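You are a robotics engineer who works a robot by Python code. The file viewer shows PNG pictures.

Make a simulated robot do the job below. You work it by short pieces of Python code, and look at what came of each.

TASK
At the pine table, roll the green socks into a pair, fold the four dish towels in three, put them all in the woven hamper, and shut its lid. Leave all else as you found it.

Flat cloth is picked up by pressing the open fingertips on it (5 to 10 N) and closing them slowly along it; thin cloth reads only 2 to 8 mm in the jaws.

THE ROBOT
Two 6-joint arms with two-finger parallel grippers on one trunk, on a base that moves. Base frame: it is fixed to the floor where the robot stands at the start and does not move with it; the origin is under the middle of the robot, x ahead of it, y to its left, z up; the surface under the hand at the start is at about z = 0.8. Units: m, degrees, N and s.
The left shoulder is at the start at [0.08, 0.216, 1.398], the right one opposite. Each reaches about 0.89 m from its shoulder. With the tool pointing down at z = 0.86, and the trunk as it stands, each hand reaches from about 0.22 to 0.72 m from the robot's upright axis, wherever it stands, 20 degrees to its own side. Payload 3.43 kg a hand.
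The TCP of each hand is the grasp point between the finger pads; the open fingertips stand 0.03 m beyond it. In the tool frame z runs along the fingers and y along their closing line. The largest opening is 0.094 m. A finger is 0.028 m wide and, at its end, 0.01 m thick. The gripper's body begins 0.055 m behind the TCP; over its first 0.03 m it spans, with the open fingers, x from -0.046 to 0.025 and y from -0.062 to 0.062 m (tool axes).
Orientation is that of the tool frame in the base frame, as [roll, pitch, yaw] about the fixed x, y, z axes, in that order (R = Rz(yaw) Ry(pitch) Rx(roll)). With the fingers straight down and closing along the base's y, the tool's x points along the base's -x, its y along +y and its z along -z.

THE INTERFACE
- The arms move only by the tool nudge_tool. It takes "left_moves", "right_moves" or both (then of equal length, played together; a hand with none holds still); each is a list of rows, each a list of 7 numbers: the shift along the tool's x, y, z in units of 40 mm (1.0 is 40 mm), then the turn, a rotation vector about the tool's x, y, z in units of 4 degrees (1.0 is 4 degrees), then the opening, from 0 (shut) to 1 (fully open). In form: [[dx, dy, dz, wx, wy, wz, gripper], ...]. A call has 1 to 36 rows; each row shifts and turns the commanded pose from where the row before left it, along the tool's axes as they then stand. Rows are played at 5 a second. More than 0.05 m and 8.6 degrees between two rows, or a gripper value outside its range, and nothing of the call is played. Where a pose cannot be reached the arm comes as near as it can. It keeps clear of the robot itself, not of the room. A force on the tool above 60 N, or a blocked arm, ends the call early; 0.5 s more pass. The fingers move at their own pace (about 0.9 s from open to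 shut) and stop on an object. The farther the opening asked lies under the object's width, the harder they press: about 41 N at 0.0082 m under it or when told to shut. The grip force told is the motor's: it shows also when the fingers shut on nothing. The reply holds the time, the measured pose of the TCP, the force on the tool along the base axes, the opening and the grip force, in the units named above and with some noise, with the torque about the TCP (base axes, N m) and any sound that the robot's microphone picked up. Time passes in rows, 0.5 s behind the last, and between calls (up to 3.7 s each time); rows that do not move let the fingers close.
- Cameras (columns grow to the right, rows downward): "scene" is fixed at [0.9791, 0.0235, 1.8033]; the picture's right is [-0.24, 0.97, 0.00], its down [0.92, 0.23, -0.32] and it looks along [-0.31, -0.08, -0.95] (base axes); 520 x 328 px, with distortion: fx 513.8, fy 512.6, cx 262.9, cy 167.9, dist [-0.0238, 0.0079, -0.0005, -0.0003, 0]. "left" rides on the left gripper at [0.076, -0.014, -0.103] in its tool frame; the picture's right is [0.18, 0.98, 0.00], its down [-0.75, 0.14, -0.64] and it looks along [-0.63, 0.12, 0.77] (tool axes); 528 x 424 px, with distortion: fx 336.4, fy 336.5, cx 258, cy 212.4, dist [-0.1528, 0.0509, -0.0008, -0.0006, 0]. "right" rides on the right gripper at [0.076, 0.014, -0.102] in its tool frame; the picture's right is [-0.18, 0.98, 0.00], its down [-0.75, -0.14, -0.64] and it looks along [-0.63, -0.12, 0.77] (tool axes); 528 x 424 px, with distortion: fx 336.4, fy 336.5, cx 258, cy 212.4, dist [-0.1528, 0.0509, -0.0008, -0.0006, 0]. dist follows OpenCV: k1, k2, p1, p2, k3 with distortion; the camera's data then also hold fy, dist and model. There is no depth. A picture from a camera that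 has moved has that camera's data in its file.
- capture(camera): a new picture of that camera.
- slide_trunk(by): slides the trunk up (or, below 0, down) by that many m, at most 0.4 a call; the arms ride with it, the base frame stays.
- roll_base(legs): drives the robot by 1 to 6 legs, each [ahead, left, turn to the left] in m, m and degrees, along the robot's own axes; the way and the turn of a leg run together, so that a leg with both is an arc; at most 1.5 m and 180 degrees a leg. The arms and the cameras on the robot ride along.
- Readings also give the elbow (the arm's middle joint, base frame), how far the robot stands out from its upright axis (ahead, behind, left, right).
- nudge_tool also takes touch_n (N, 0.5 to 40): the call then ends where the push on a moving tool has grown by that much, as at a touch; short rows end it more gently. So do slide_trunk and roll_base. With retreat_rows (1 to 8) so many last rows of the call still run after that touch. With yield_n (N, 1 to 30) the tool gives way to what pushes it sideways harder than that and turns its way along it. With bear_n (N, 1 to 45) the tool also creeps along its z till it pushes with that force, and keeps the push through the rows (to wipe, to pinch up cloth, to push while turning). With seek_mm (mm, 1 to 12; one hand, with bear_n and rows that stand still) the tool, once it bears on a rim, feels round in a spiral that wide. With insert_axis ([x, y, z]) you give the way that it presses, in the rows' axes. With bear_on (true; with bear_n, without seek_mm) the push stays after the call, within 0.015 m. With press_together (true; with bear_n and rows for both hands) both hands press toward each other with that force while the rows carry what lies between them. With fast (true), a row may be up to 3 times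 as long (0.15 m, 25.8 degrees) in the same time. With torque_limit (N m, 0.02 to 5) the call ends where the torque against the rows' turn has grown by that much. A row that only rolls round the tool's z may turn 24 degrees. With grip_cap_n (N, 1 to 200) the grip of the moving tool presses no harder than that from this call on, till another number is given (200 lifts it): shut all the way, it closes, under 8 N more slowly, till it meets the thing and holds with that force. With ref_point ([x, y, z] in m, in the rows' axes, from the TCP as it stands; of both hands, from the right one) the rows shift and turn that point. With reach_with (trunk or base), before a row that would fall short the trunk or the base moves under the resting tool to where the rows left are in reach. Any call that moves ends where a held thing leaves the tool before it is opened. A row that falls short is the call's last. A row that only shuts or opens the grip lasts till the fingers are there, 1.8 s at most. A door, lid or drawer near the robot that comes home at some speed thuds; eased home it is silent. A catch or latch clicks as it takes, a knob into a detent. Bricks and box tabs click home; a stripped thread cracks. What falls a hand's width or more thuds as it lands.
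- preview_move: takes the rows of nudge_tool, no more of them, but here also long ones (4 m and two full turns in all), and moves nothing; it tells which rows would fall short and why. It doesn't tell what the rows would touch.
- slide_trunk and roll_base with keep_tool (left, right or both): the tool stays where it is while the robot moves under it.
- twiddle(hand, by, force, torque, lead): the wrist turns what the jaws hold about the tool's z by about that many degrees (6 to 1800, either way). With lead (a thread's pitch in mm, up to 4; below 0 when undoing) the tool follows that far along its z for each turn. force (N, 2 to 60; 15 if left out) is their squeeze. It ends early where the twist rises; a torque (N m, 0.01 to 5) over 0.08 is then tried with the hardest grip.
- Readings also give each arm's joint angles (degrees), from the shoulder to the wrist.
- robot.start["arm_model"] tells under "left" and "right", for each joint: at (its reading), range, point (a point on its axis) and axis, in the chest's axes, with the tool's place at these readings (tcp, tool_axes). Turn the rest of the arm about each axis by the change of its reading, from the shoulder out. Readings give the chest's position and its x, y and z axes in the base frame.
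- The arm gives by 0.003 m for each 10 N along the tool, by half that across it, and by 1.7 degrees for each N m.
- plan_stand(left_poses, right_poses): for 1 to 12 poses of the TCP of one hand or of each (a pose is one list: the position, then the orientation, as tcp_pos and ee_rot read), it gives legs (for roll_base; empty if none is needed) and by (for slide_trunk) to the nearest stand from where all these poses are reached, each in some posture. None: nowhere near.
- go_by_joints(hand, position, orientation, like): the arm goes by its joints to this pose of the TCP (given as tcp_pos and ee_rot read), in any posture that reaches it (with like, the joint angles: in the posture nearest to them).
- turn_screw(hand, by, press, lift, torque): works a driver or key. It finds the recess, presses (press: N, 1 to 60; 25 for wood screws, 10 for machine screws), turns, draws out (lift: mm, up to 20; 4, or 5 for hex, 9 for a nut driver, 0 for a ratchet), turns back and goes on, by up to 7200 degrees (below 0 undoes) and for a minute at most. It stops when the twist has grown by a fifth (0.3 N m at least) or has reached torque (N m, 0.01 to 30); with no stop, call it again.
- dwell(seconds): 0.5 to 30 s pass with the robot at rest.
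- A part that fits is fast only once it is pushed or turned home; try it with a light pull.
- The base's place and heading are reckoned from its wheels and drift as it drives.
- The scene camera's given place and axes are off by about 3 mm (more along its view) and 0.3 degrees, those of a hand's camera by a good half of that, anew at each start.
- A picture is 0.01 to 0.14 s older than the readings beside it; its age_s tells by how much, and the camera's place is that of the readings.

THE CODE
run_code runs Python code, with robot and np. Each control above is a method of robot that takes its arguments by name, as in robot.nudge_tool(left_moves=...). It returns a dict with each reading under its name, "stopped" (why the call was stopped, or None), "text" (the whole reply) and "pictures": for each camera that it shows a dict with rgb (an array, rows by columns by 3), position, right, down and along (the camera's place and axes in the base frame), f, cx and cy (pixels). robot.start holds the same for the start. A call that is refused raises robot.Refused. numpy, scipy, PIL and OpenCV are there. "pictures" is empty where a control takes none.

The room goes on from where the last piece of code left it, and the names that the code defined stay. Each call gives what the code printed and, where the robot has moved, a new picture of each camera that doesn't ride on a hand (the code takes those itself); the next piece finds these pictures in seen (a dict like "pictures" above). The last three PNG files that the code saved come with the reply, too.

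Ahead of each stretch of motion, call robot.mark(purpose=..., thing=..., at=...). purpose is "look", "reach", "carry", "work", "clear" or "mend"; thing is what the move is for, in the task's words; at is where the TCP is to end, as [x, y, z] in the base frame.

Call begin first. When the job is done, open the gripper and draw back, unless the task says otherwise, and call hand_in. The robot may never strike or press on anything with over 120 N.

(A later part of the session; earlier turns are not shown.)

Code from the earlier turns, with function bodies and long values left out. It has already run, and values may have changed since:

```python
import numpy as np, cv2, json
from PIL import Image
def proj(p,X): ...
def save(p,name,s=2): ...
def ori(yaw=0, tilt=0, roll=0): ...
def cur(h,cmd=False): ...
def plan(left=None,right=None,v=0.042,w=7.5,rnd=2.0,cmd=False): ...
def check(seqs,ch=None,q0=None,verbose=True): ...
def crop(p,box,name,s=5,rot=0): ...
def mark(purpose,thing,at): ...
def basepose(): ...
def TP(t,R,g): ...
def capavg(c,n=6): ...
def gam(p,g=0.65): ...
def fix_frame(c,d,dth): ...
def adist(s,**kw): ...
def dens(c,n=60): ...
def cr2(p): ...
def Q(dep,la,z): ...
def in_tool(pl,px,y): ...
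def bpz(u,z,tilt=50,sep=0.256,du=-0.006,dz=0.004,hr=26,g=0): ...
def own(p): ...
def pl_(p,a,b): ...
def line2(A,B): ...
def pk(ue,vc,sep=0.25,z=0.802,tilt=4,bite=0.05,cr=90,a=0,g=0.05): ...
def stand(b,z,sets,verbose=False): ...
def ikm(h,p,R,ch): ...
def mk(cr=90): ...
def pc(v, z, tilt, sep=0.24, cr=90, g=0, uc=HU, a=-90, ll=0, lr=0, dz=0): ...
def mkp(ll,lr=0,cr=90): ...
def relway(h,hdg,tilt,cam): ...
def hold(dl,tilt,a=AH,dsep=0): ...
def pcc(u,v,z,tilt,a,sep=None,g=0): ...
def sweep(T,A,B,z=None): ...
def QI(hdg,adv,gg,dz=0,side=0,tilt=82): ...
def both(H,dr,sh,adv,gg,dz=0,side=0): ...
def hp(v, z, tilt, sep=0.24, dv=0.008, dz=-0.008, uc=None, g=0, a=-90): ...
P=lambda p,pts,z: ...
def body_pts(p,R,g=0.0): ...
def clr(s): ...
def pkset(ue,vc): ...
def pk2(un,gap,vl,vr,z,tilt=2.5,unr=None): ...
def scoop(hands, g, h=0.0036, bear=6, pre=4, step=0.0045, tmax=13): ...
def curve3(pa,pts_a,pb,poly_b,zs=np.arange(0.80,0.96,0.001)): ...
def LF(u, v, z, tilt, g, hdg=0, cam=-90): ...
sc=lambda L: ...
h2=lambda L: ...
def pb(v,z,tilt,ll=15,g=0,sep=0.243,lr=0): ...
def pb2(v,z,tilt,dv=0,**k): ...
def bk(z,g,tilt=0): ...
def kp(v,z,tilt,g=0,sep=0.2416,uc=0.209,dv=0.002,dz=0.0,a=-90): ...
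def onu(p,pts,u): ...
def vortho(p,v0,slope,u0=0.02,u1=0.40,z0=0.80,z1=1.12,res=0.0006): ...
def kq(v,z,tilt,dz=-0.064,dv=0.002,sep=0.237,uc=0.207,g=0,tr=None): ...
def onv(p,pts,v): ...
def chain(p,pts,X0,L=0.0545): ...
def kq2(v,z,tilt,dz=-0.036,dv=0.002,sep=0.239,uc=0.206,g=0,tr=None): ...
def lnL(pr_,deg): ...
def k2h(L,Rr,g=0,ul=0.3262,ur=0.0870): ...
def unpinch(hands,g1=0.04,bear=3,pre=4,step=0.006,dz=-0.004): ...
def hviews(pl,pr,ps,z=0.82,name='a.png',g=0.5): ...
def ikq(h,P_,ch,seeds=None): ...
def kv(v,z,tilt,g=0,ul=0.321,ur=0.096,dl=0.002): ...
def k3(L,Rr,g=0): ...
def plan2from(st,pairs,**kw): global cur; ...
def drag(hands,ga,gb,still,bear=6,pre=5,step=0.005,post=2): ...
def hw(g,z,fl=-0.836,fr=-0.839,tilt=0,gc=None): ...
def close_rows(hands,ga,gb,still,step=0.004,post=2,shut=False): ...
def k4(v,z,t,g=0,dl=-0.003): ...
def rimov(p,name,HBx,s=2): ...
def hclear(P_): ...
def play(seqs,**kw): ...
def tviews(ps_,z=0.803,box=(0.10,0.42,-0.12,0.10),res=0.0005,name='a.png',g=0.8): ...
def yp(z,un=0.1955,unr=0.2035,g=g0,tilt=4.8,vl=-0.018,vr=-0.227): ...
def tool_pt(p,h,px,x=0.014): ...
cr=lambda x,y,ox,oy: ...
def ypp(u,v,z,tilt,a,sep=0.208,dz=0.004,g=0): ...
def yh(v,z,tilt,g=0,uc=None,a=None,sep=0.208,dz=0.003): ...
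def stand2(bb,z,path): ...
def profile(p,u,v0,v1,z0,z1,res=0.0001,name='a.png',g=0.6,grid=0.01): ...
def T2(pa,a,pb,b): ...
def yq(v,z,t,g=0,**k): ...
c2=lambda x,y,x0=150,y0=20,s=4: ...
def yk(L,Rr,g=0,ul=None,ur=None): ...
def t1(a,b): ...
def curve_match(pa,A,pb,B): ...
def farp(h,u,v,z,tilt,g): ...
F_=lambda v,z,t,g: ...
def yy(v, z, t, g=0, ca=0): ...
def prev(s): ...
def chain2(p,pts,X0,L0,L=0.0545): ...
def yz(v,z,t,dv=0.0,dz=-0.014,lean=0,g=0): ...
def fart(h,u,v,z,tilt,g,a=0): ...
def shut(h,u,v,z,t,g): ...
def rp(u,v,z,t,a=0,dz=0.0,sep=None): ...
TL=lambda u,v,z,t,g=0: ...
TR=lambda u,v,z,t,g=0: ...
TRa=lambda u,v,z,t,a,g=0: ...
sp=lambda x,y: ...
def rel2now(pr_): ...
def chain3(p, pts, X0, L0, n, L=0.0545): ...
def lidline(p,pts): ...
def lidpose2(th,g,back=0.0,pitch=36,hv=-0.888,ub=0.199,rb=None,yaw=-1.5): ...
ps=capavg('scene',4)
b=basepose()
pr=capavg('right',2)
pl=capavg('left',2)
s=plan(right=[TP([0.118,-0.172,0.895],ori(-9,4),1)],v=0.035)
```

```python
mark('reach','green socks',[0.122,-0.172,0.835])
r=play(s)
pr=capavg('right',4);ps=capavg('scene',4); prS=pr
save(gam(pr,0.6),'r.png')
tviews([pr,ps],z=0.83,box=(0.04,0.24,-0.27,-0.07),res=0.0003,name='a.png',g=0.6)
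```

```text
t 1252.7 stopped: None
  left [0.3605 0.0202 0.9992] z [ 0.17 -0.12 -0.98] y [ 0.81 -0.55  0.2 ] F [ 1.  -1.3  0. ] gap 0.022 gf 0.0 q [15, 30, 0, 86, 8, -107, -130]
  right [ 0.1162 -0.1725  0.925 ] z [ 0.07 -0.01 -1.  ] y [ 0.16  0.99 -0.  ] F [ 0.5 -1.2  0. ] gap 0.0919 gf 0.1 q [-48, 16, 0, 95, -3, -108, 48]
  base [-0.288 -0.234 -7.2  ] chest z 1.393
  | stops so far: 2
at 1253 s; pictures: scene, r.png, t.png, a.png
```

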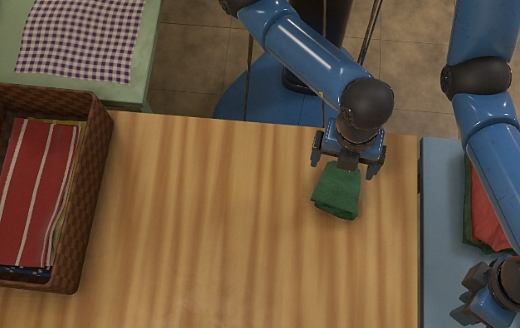

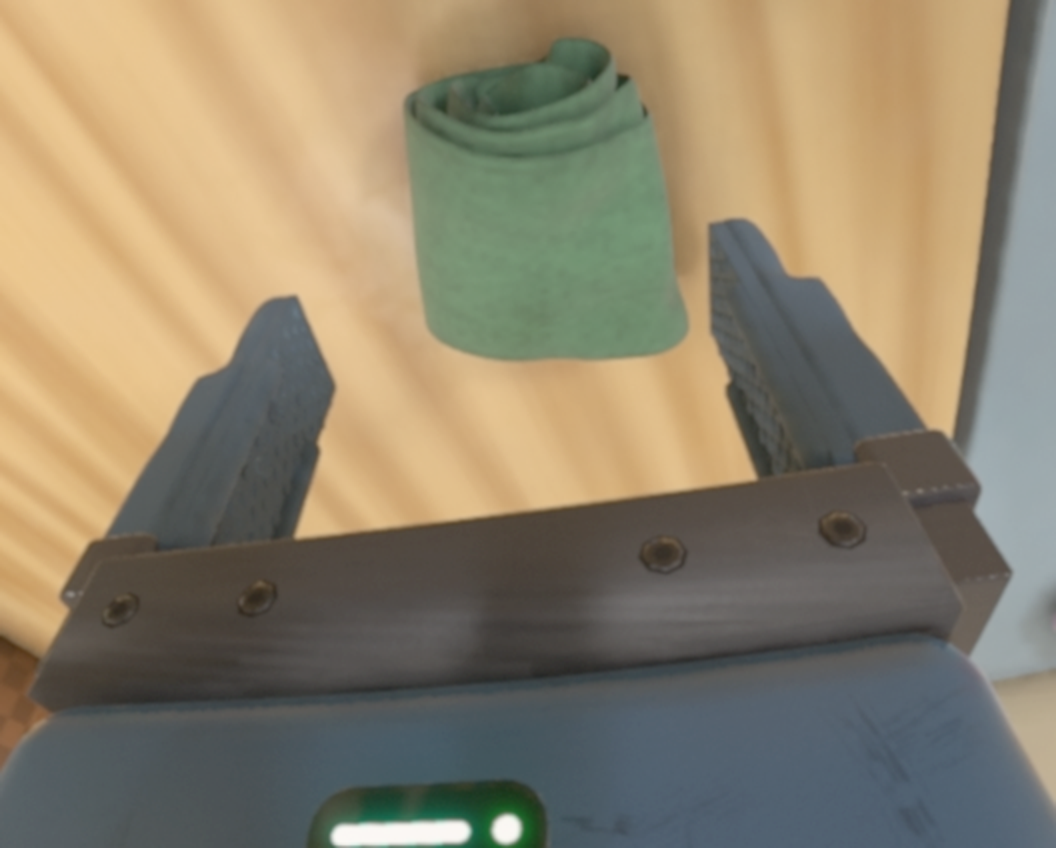

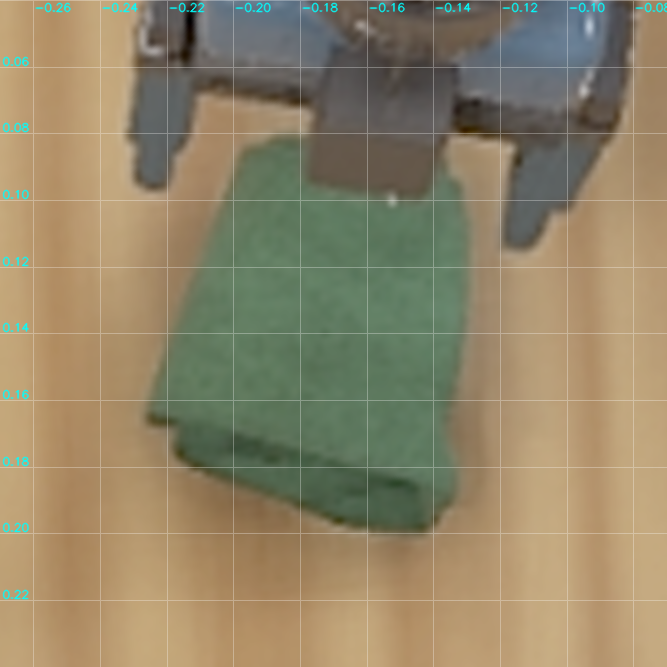

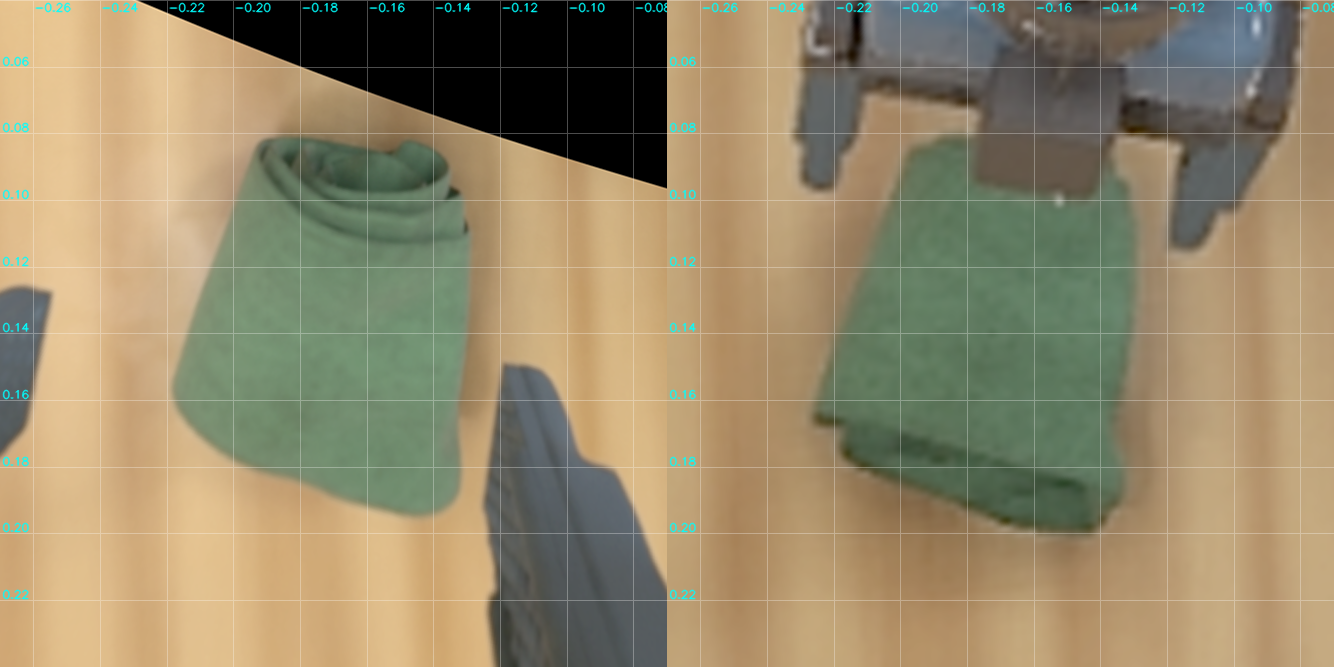

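```python
prS=capavg('right',10)
crop(gam(prS,0.55),(190,5,360,190),'c.png',s=6)
ims=[]
for k in ['pl1','pl2','pl3','pl4','pr1','pr2_','plh','prh','plp','pl0','plA','plB','prA','prB','prC','prO','YR1','YL1','YL2','YL3','BR1','BR2','BR3','BR4','BR5']:
    p=globals()[k]
    try:
        x=proj(p,np.array([0.13,-0.172,0.82]))
        d=np.array([0.13,-0.172,0.82])-p['position']
        if d@p['along']>0 and 0<x[0]<528 and 0<x[1]<300: print(k,np.round(x),p['position'].round(2))
    except Exception as e: print(k,e)
```

```text
pl1 The truth value of an array with more than one element is ambiguous. Use a.any() or a.all()
pl2 The truth value of an array with more than one element is ambiguous. Use a.any() or a.all()
pr1 The truth value of an array with more than one element is ambiguous. Use a.any() or a.all()
pr2_ The truth value of an array with more than one element is ambiguous. Use a.any() or a.all()
plh The truth value of an array with more than one element is ambiguous. Use a.any() or a.all()
plp The truth value of an array with more than one element is ambiguous. Use a.any() or a.all()
prA The truth value of an array with more than one element is ambiguous. Use a.any() or a.all()
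prO The truth value of an array with more than one element is ambiguous. Use a.any() or a.all()
YR1 The truth value of an array with more than one element is ambiguous. Use a.any() or a.all()
YL2 The truth value of an array with more than one element is ambiguous. Use a.any() or a.all()
BR1 The truth value of an array with more than one element is ambiguous. Use a.any() or a.all()
BR2 The truth value of an array with more than one element is ambiguous. Use a.any() or a.all()
BR3 The truth value of an array with more than one element is ambiguous. Use a.any() or a.all()
BR4 The truth value of an array with more than one element is ambiguous. Use a.any() or a.all()
BR5 The truth value of an array with more than one element is ambiguous. Use a.any() or a.all()
at 1253 s; pictures: c.png
```

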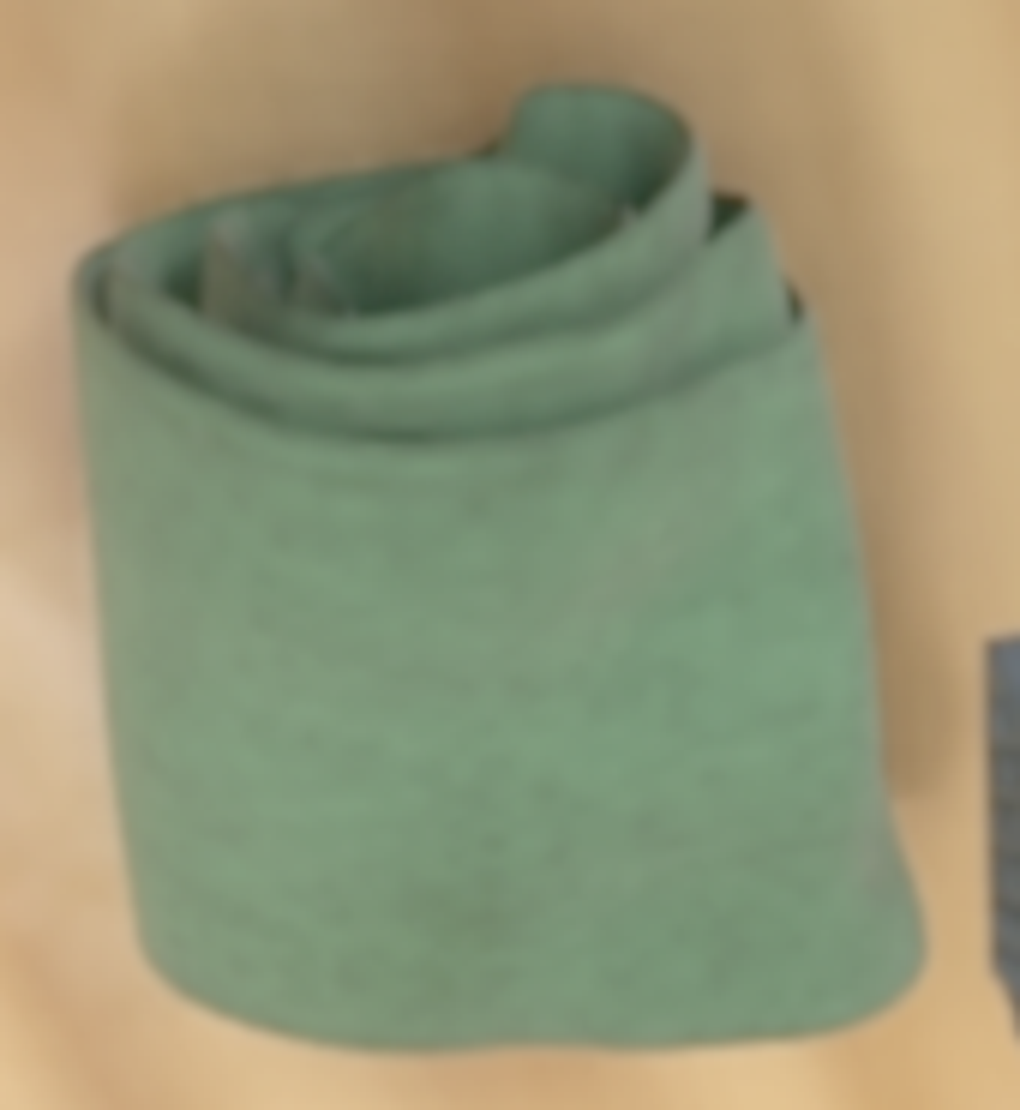

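```python
ims=[];names=[]
for k,p in list(globals().items()):
    if isinstance(p,dict) and 'rgb' in p and 'position' in p and p['position'][2]<1.6:
        X=np.array([0.13,-0.172,0.82]); d=X-p['position']
        x=np.ravel(proj(p,X))
        if d@p['along']>0.05 and -10<x[0]<538 and -10<x[1]<290:
            w=int(340*0.09/np.linalg.norm(d))+8
            im=Image.fromarray(gam(p,0.55)['rgb']).crop((int(x[0]-w),int(x[1]-w),int(x[0]+w),int(x[1]+w))).resize((400,400),Image.BICUBIC)
            ims.append(np.array(im)); names.append(k); print(k,x.round(),p['position'].round(2))
while len(ims)%4: ims.append(np.zeros((400,400,3),np.uint8))
Image.fromarray(np.vstack([np.hstack(ims[i:i+4]) for i in range(0,len(ims),4)])).save('a.png')
```

```text
R3 [ 18. 246.] [ 0.8  -0.27  1.22]
L1t [47. 35.] [0.03 0.02 1.13]
L0t [ 43. 127.] [0.   0.02 1.08]
pl [127. 284.] [0.37 0.1  1.1 ]
pr [264. 103.] [ 0.04 -0.15  1.02]
prS [264. 103.] [ 0.04 -0.15  1.02]
at 1253 s; pictures: a.png
```

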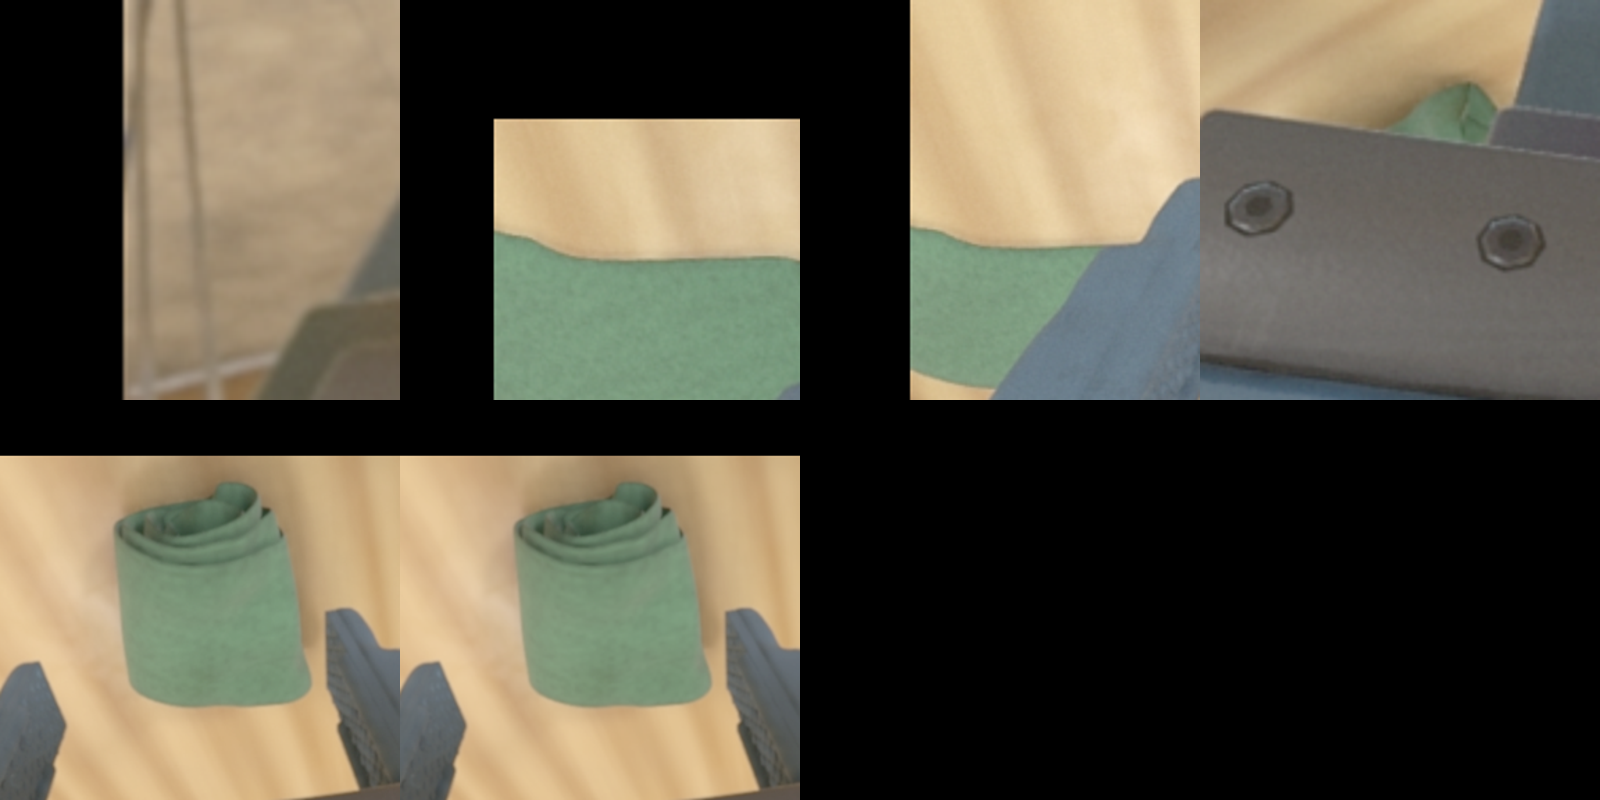

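```python
s=plan(right=[TP([0.127,-0.1705,0.86],ori(-10,0),1),TP([0.127,-0.1705,0.8045],ori(-10,0),1)],v=0.02,rnd=1.5)
r=play(s)
pr=capavg('right',4);ps=capavg('scene',4)
save(gam(pr,0.6),'r.png'); crop(gam(ps,0.6),(290,130,400,240),'c.png',s=8)
```

```text
t 1254.5 stopped: None
  left [0.3605 0.0202 0.9992] z [ 0.17 -0.12 -0.98] y [ 0.81 -0.55  0.2 ] F [ 1.2 -1.3 -0.1] gap 0.022 gf 0.0 q [15, 30, 0, 86, 8, -107, -130]
  right [ 0.1265 -0.1701  0.8335] z [ 0.  0. -1.] y [0.17 0.99 0.  ] F [-0.6 -1.   0.7] gap 0.0919 gf 0.1 q [-46, 17, 0, 76, 0, -93, 48]
  base [-0.288 -0.234 -7.2  ] chest z 1.393
  | stops so far: 2
at 1255 s; pictures: scene, r.png, c.png
```

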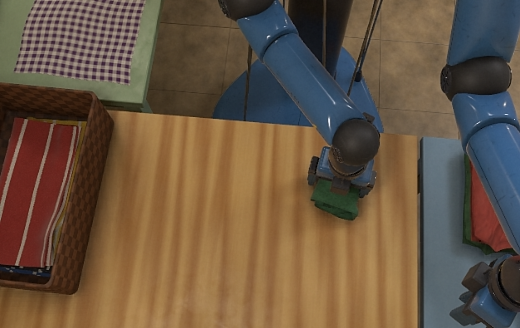

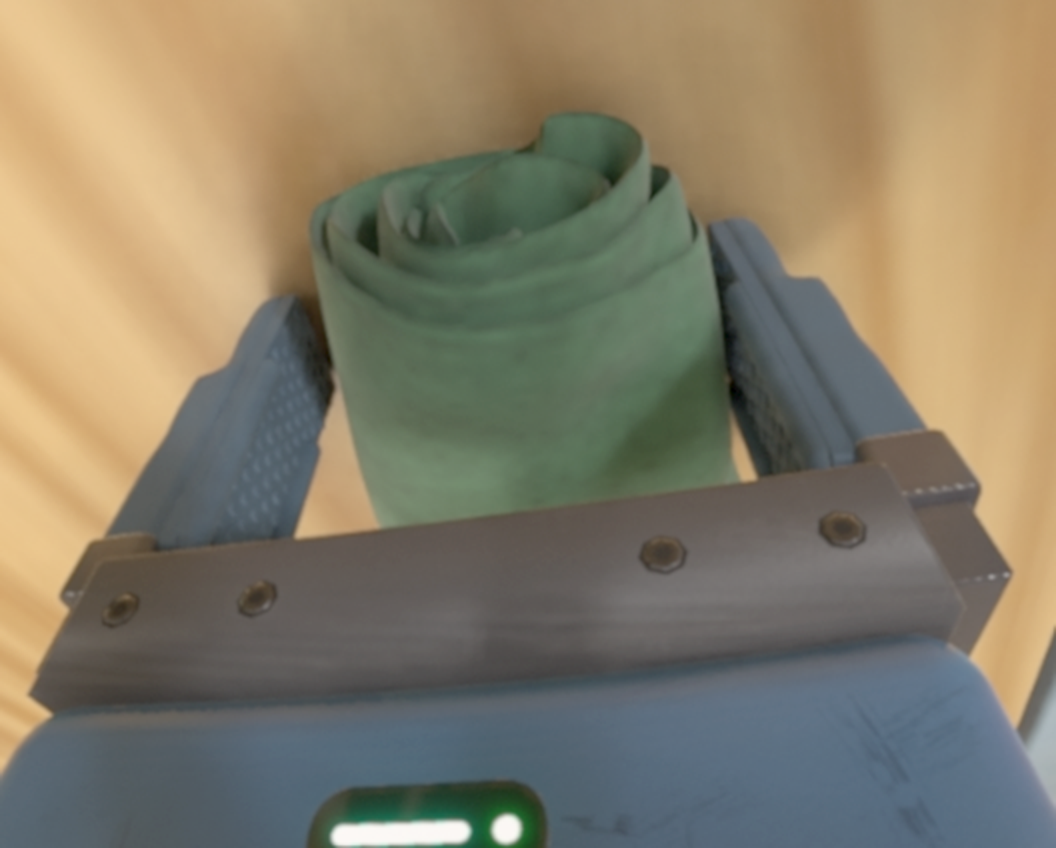

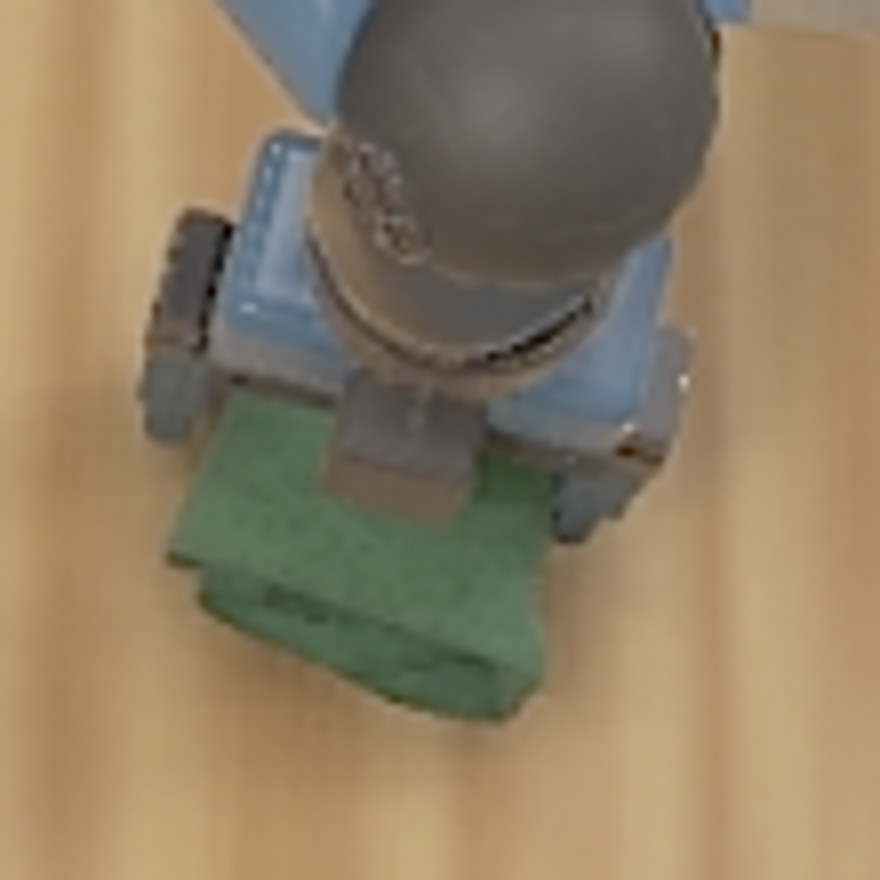

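```python
R_=ori(-10,0)
seq=[TP([0.127+0.006*min(1,(i+1)/2),-0.1705-0.001*min(1,(i+1)/2),0.8045],R_,g/0.094) for i,g in enumerate([0.09,0.084,0.076,0.068,0.06,0.053,0.048,0.048,0.048])]
r=play({'right':seq},grip_cap_n=5)
pr=capavg('right',4);ps=capavg('scene',4)
save(gam(pr,0.6),'r.png'); crop(gam(ps,0.6),(290,130,400,240),'c.png',s=8)
```

```text
t 1258.7 stopped: None
  left [0.3605 0.0202 0.9992] z [ 0.17 -0.12 -0.98] y [ 0.81 -0.55  0.2 ] F [ 1.2 -1.3 -0.1] gap 0.022 gf 0.0 q [15, 30, 0, 86, 8, -107, -130]
  right [ 0.1336 -0.1712  0.8354] z [ 0.  0. -1.] y [0.17 0.99 0.  ] F [-0.5 -0.3  0.1] gap 0.047 gf 1.2 q [-45, 18, 0, 75, 0, -93, 48]
  base [-0.288 -0.234 -7.2  ] chest z 1.393
  | stops so far: 2
at 1260 s; pictures: scene, r.png, c.png
```

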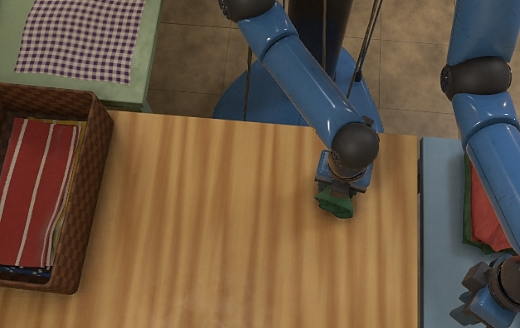

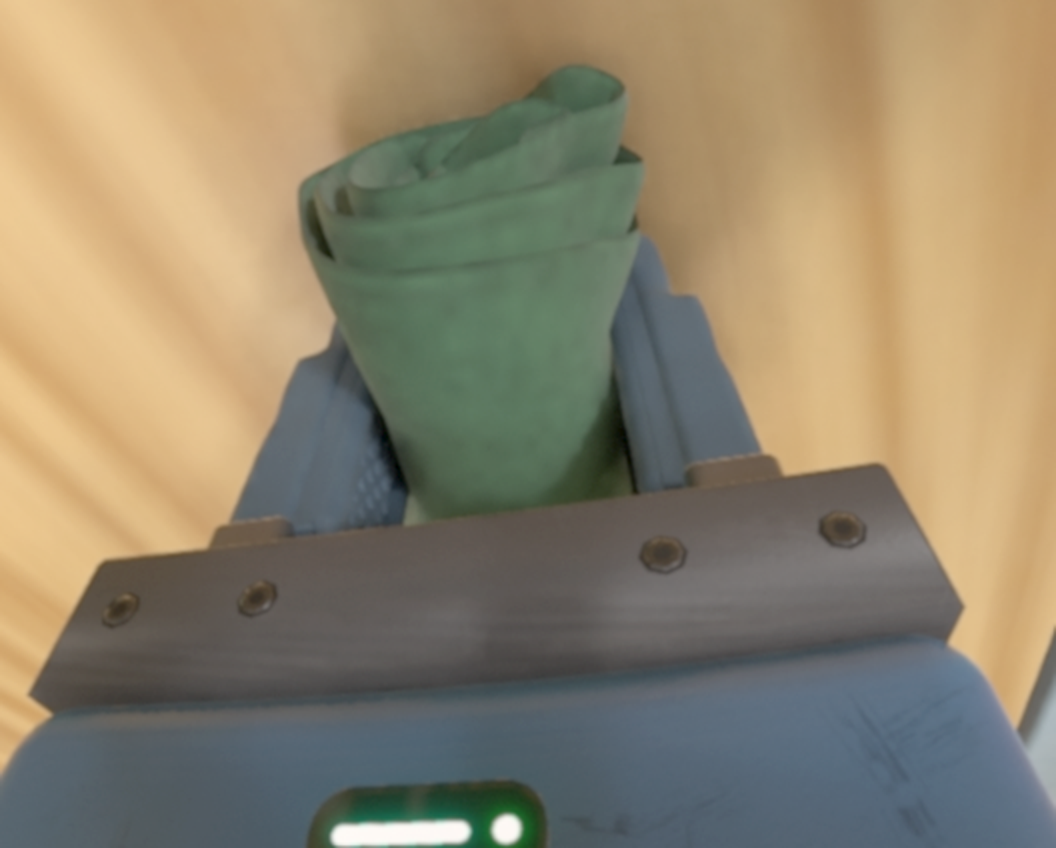

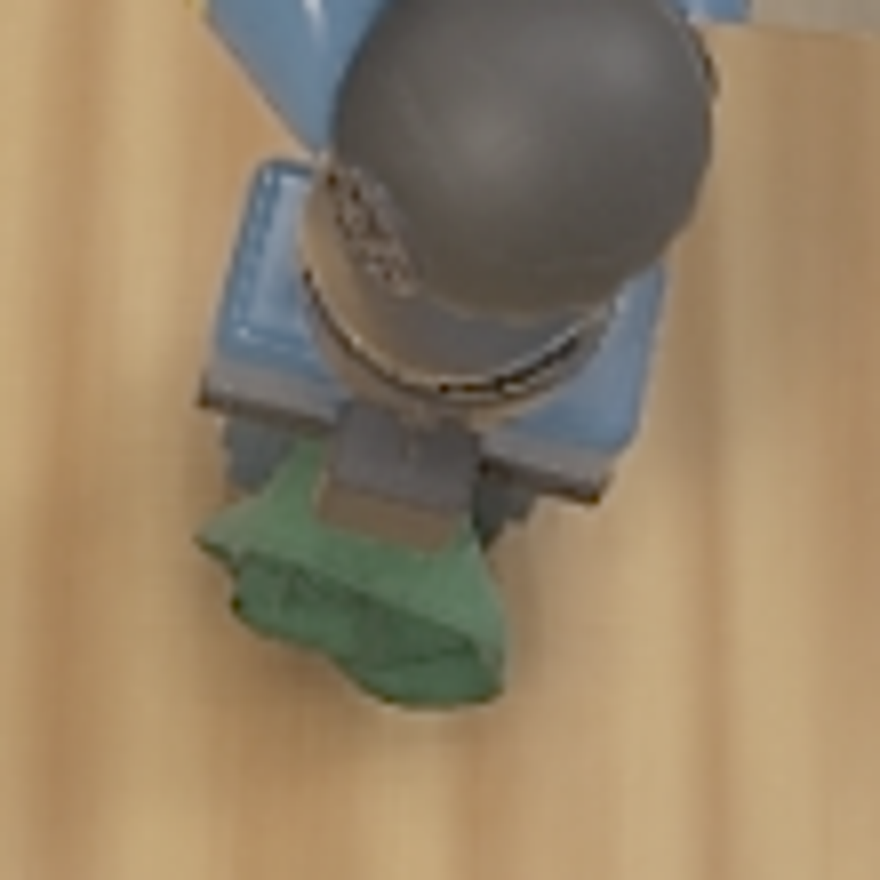

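```python
mark('carry','green socks',[0.2,-0.775,0.87])
g=0.039/0.094
p_,R_,_=cur('right')
seq=[(p_,R_,0.043/0.094),(p_,R_,g),(p_,R_,g),(p_,R_,g)]
e=TP([0.137,-0.185,0.885],ori(-9,3),g)
oc=cur; cur=lambda h,cmd=False:(p_,R_,g)
try: s1=plan(right=[TP([0.134,-0.172,0.84],ori(-10,0),g),e],v=0.016,rnd=1.5)
finally: cur=oc
r=play({'right':seq+s1['right']})
pr=capavg('right',4);ps=capavg('scene',4);pl=capavg('left',3)
save(gam(pr,0.6),'r.png'); crop(gam(ps,0.6),(285,120,395,230),'c.png',s=8); save(gam(pl,0.6),'l.png')
```

```text
t 1264.8 stopped: None
  left [0.3606 0.0203 0.9992] z [ 0.17 -0.12 -0.98] y [ 0.81 -0.55  0.2 ] F [ 1.2 -1.2 -0.2] gap 0.022 gf 0.2 q [15, 30, 0, 86, 8, -107, -130]
  right [ 0.1358 -0.1848  0.9146] z [ 0.05 -0.01 -1.  ] y [ 0.16  0.99 -0.  ] F [-1.  -1.3 -1.4] gap 0.0394 gf 0.8 q [-44, 17, 0, 91, -2, -106, 46]
  base [-0.288 -0.234 -7.2  ] chest z 1.393
  | stops so far: 2
at 1265 s; pictures: scene, r.png, c.png, l.png
```

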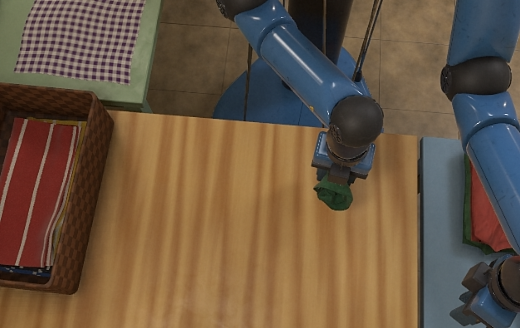

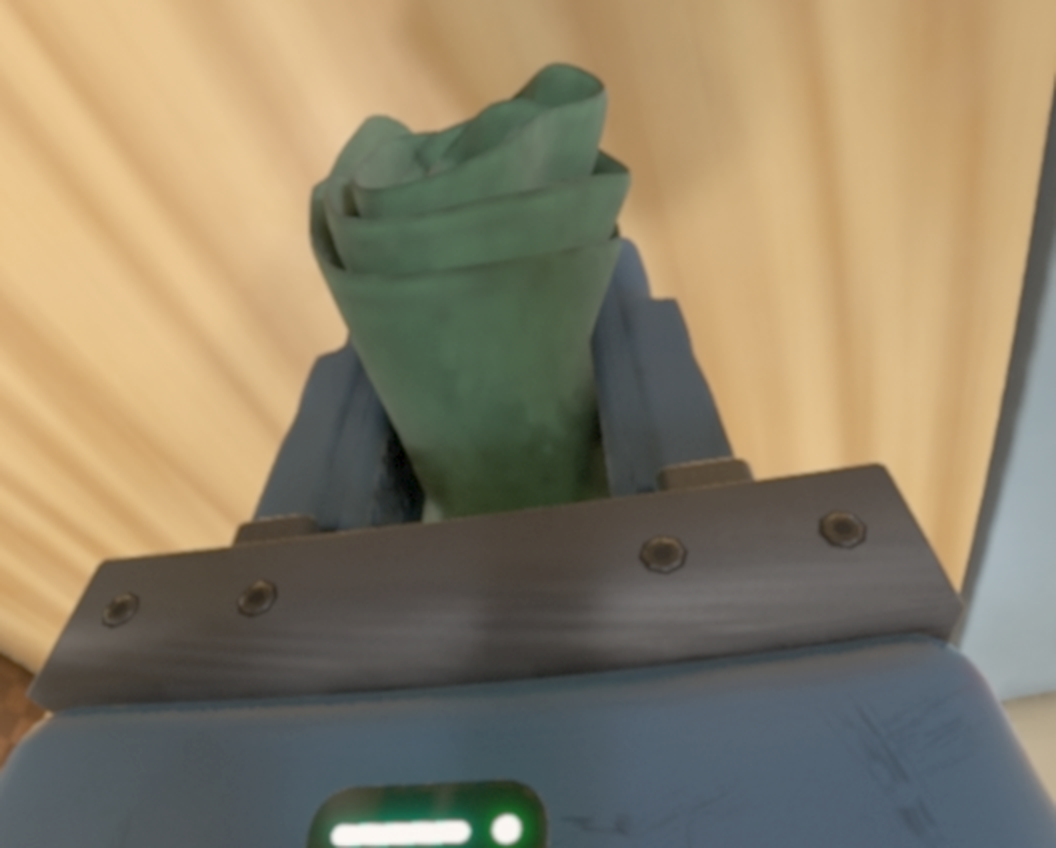

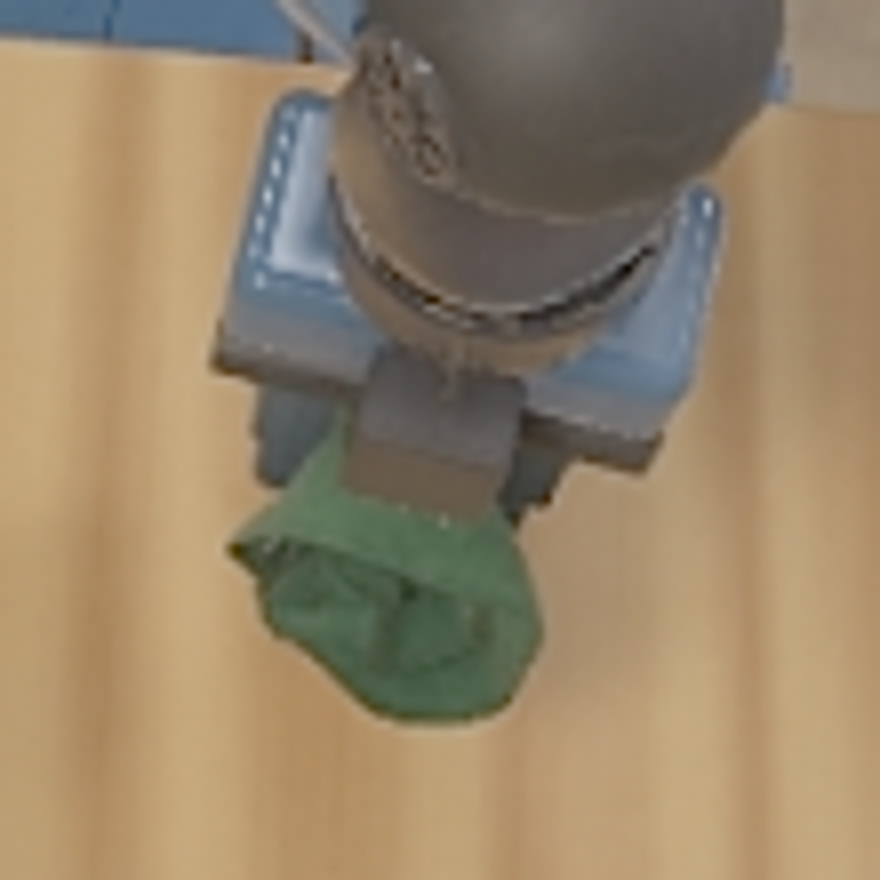

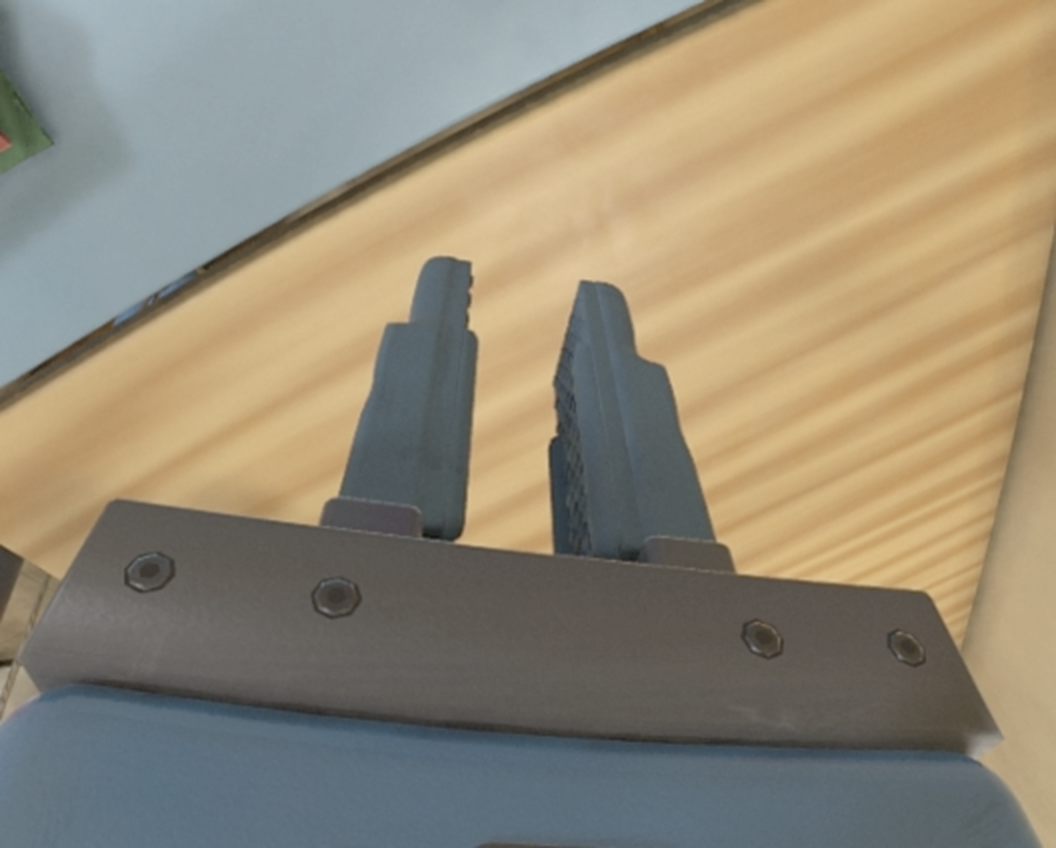

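```python
g=0.035/0.094
s=plan(right=[TP([0.15,-0.25,0.925],ori(-8,9),g),TP([0.185,-0.52,0.985],ori(-4,22),g),TP([0.198,-0.70,0.985],ori(-2,16),g),TP([0.2,-0.772,0.96],ori(-1.5,10),g),TP([0.2,-0.776,0.905],ori(-1.5,2),g)],v=0.028,rnd=2.5)
check(s); print(prev(s),clr(s))
print([tuple((p+0.03*R[:,2]).round(3)[1:]) for p,R,_ in s['right'][13:]])
```

```text
right 27 rows; worst err 0.0000 at 23 qmin [ -44.    4.    0.   73.   -6. -110.  -35.] qmax [  31.   31.    0.  124.    8. -102.   45.] end [  30.   31.    0.   73.    1. -102.  -35.]
every row is in reach {'right': 0.051}
[(np.float64(-0.513), np.float64(0.982)), (np.float64(-0.54), np.float64(0.985)), (np.float64(-0.567), np.float64(0.985)), (np.float64(-0.594), np.float64(0.985)), (np.float64(-0.621), np.float64(0.985)), (np.float64(-0.649), np.float64(0.985)), (np.float64(-0.676), np.float64(0.985)), (np.float64(-0.702), np.float64(0.982)), (np.float64(-0.728), np.float64(0.975)), (np.float64(-0.752), np.float64(0.965)), (np.float64(-0.768), np.float64(0.948)), (np.float64(-0.774), np.float64(0.926)), (np.float64(-0.776), np.float64(0.91)), (np.float64(-0.776), np.float64(0.905))]
at 1265 s; pictures: scene
```

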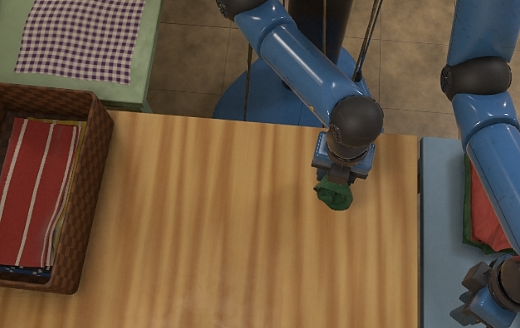

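```python
s=plan(right=[TP([0.15,-0.25,0.925],ori(-8,9),g),TP([0.185,-0.52,0.995],ori(-4,22),g),TP([0.198,-0.71,0.995],ori(-2,15),g),TP([0.2,-0.772,0.965],ori(-1.5,9),g),TP([0.2,-0.776,0.905],ori(-1.5,2),g)],v=0.028,rnd=2.5)
check(s); print(prev(s),clr(s))
r=play(s)
pr=capavg('right',4);ps=capavg('scene',4)
save(gam(pr,0.6),'r.png')
tviews([pr,ps],z=0.835,box=(0.0,0.40,-0.92,-0.62),res=0.0005,name='a.png',g=0.6)
```

```text
right 27 rows; worst err 0.0000 at 23 qmin [ -44.    4.    0.   73.   -6. -112.  -35.] qmax [  30.   31.    0.  125.    8. -102.   45.] end [  30.   31.    0.   73.    1. -102.  -35.]
every row is in reach {'right': 0.062}
t 1270.6 stopped: None
  left [0.3605 0.0201 0.9992] z [ 0.17 -0.12 -0.98] y [ 0.81 -0.55  0.2 ] F [ 1.2 -1.2 -0.2] gap 0.022 gf 0.0 q [15, 30, 0, 86, 8, -107, -130]
  right [ 0.2013 -0.7753  0.9359] z [ 0.04 -0.   -1.  ] y [ 0.02  1.   -0.  ] F [-1.  -0.9  0. ] gap 0.0342 gf 0.8 q [29, 31, 0, 73, 1, -102, -35]
  base [-0.288 -0.234 -7.2  ] chest z 1.393
  | stops so far: 2
at 1272 s; pictures: scene, r.png, t.png, a.png
```

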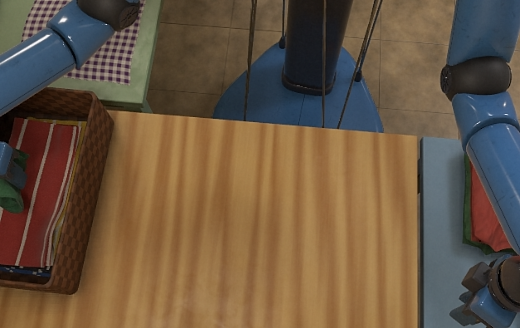

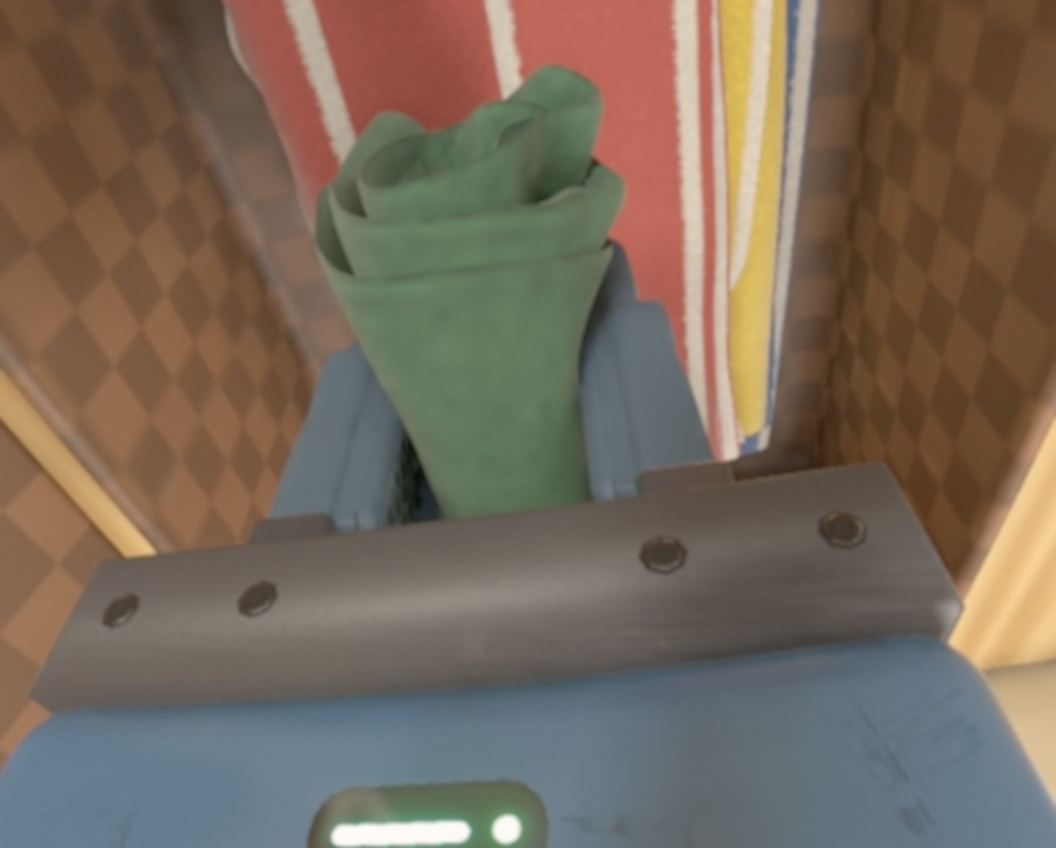

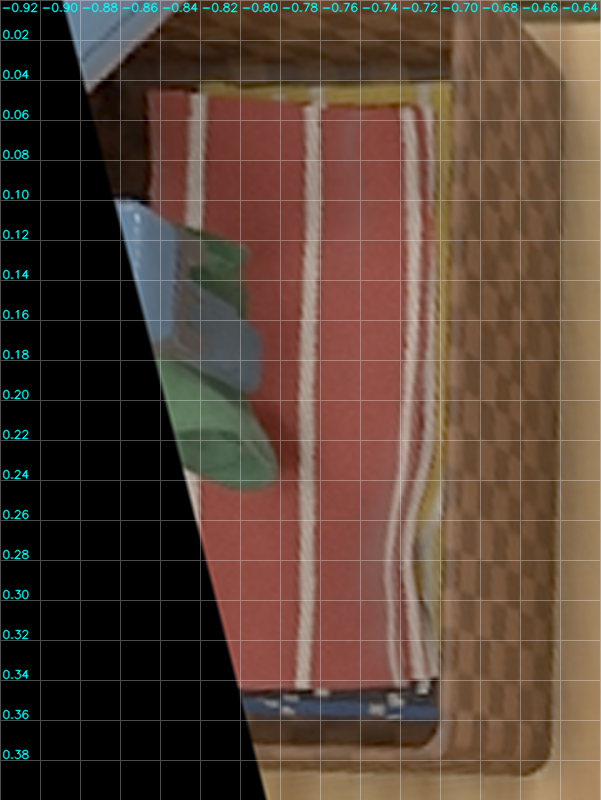

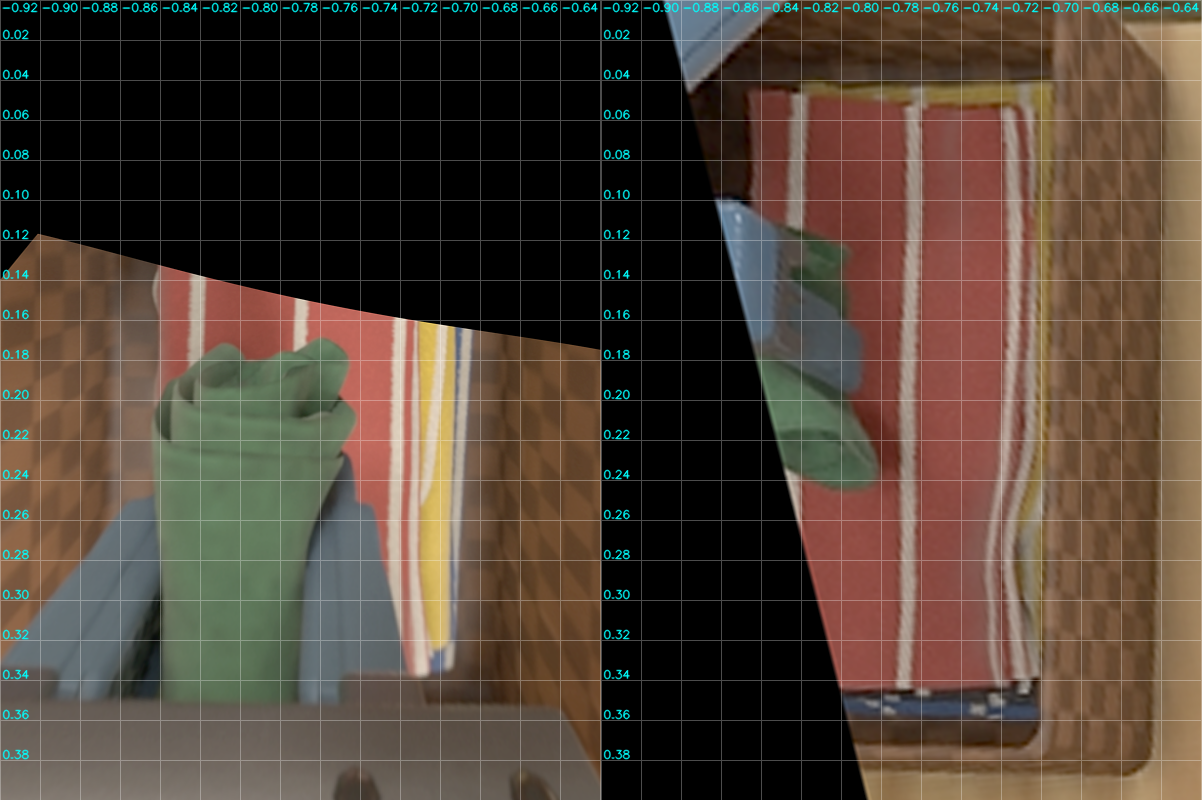

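```python
s=plan(right=[TP([0.2,-0.777,0.838],ori(-1.5,0),g)],v=0.014,rnd=1.5)
print(clr(s)); r=play(s)
pr=capavg('right',4);ps=capavg('scene',4)
save(gam(pr,0.6),'r.png'); crop(gam(ps,0.5),(0,110,130,260),'c.png',s=6)
```

```text
{'right': 0.058}
t 1274.0 stopped: None
  left [0.3605 0.02   0.9992] z [ 0.17 -0.12 -0.98] y [ 0.81 -0.55  0.2 ] F [ 1.2 -1.3 -0.1] gap 0.022 gf 0.1 q [15, 30, 0, 86, 8, -107, -130]
  right [ 0.1999 -0.778   0.868 ] z [ 0.    0.01 -1.  ] y [0.03 1.   0.01] F [ 0.4 -1.5  0.3] gap 0.0342 gf 1.7 q [29, 32, 0, 59, 0, -91, -35]
  base [-0.288 -0.234 -7.2  ] chest z 1.393
  | stops so far: 2
at 1274 s; pictures: scene, r.png, c.png
```

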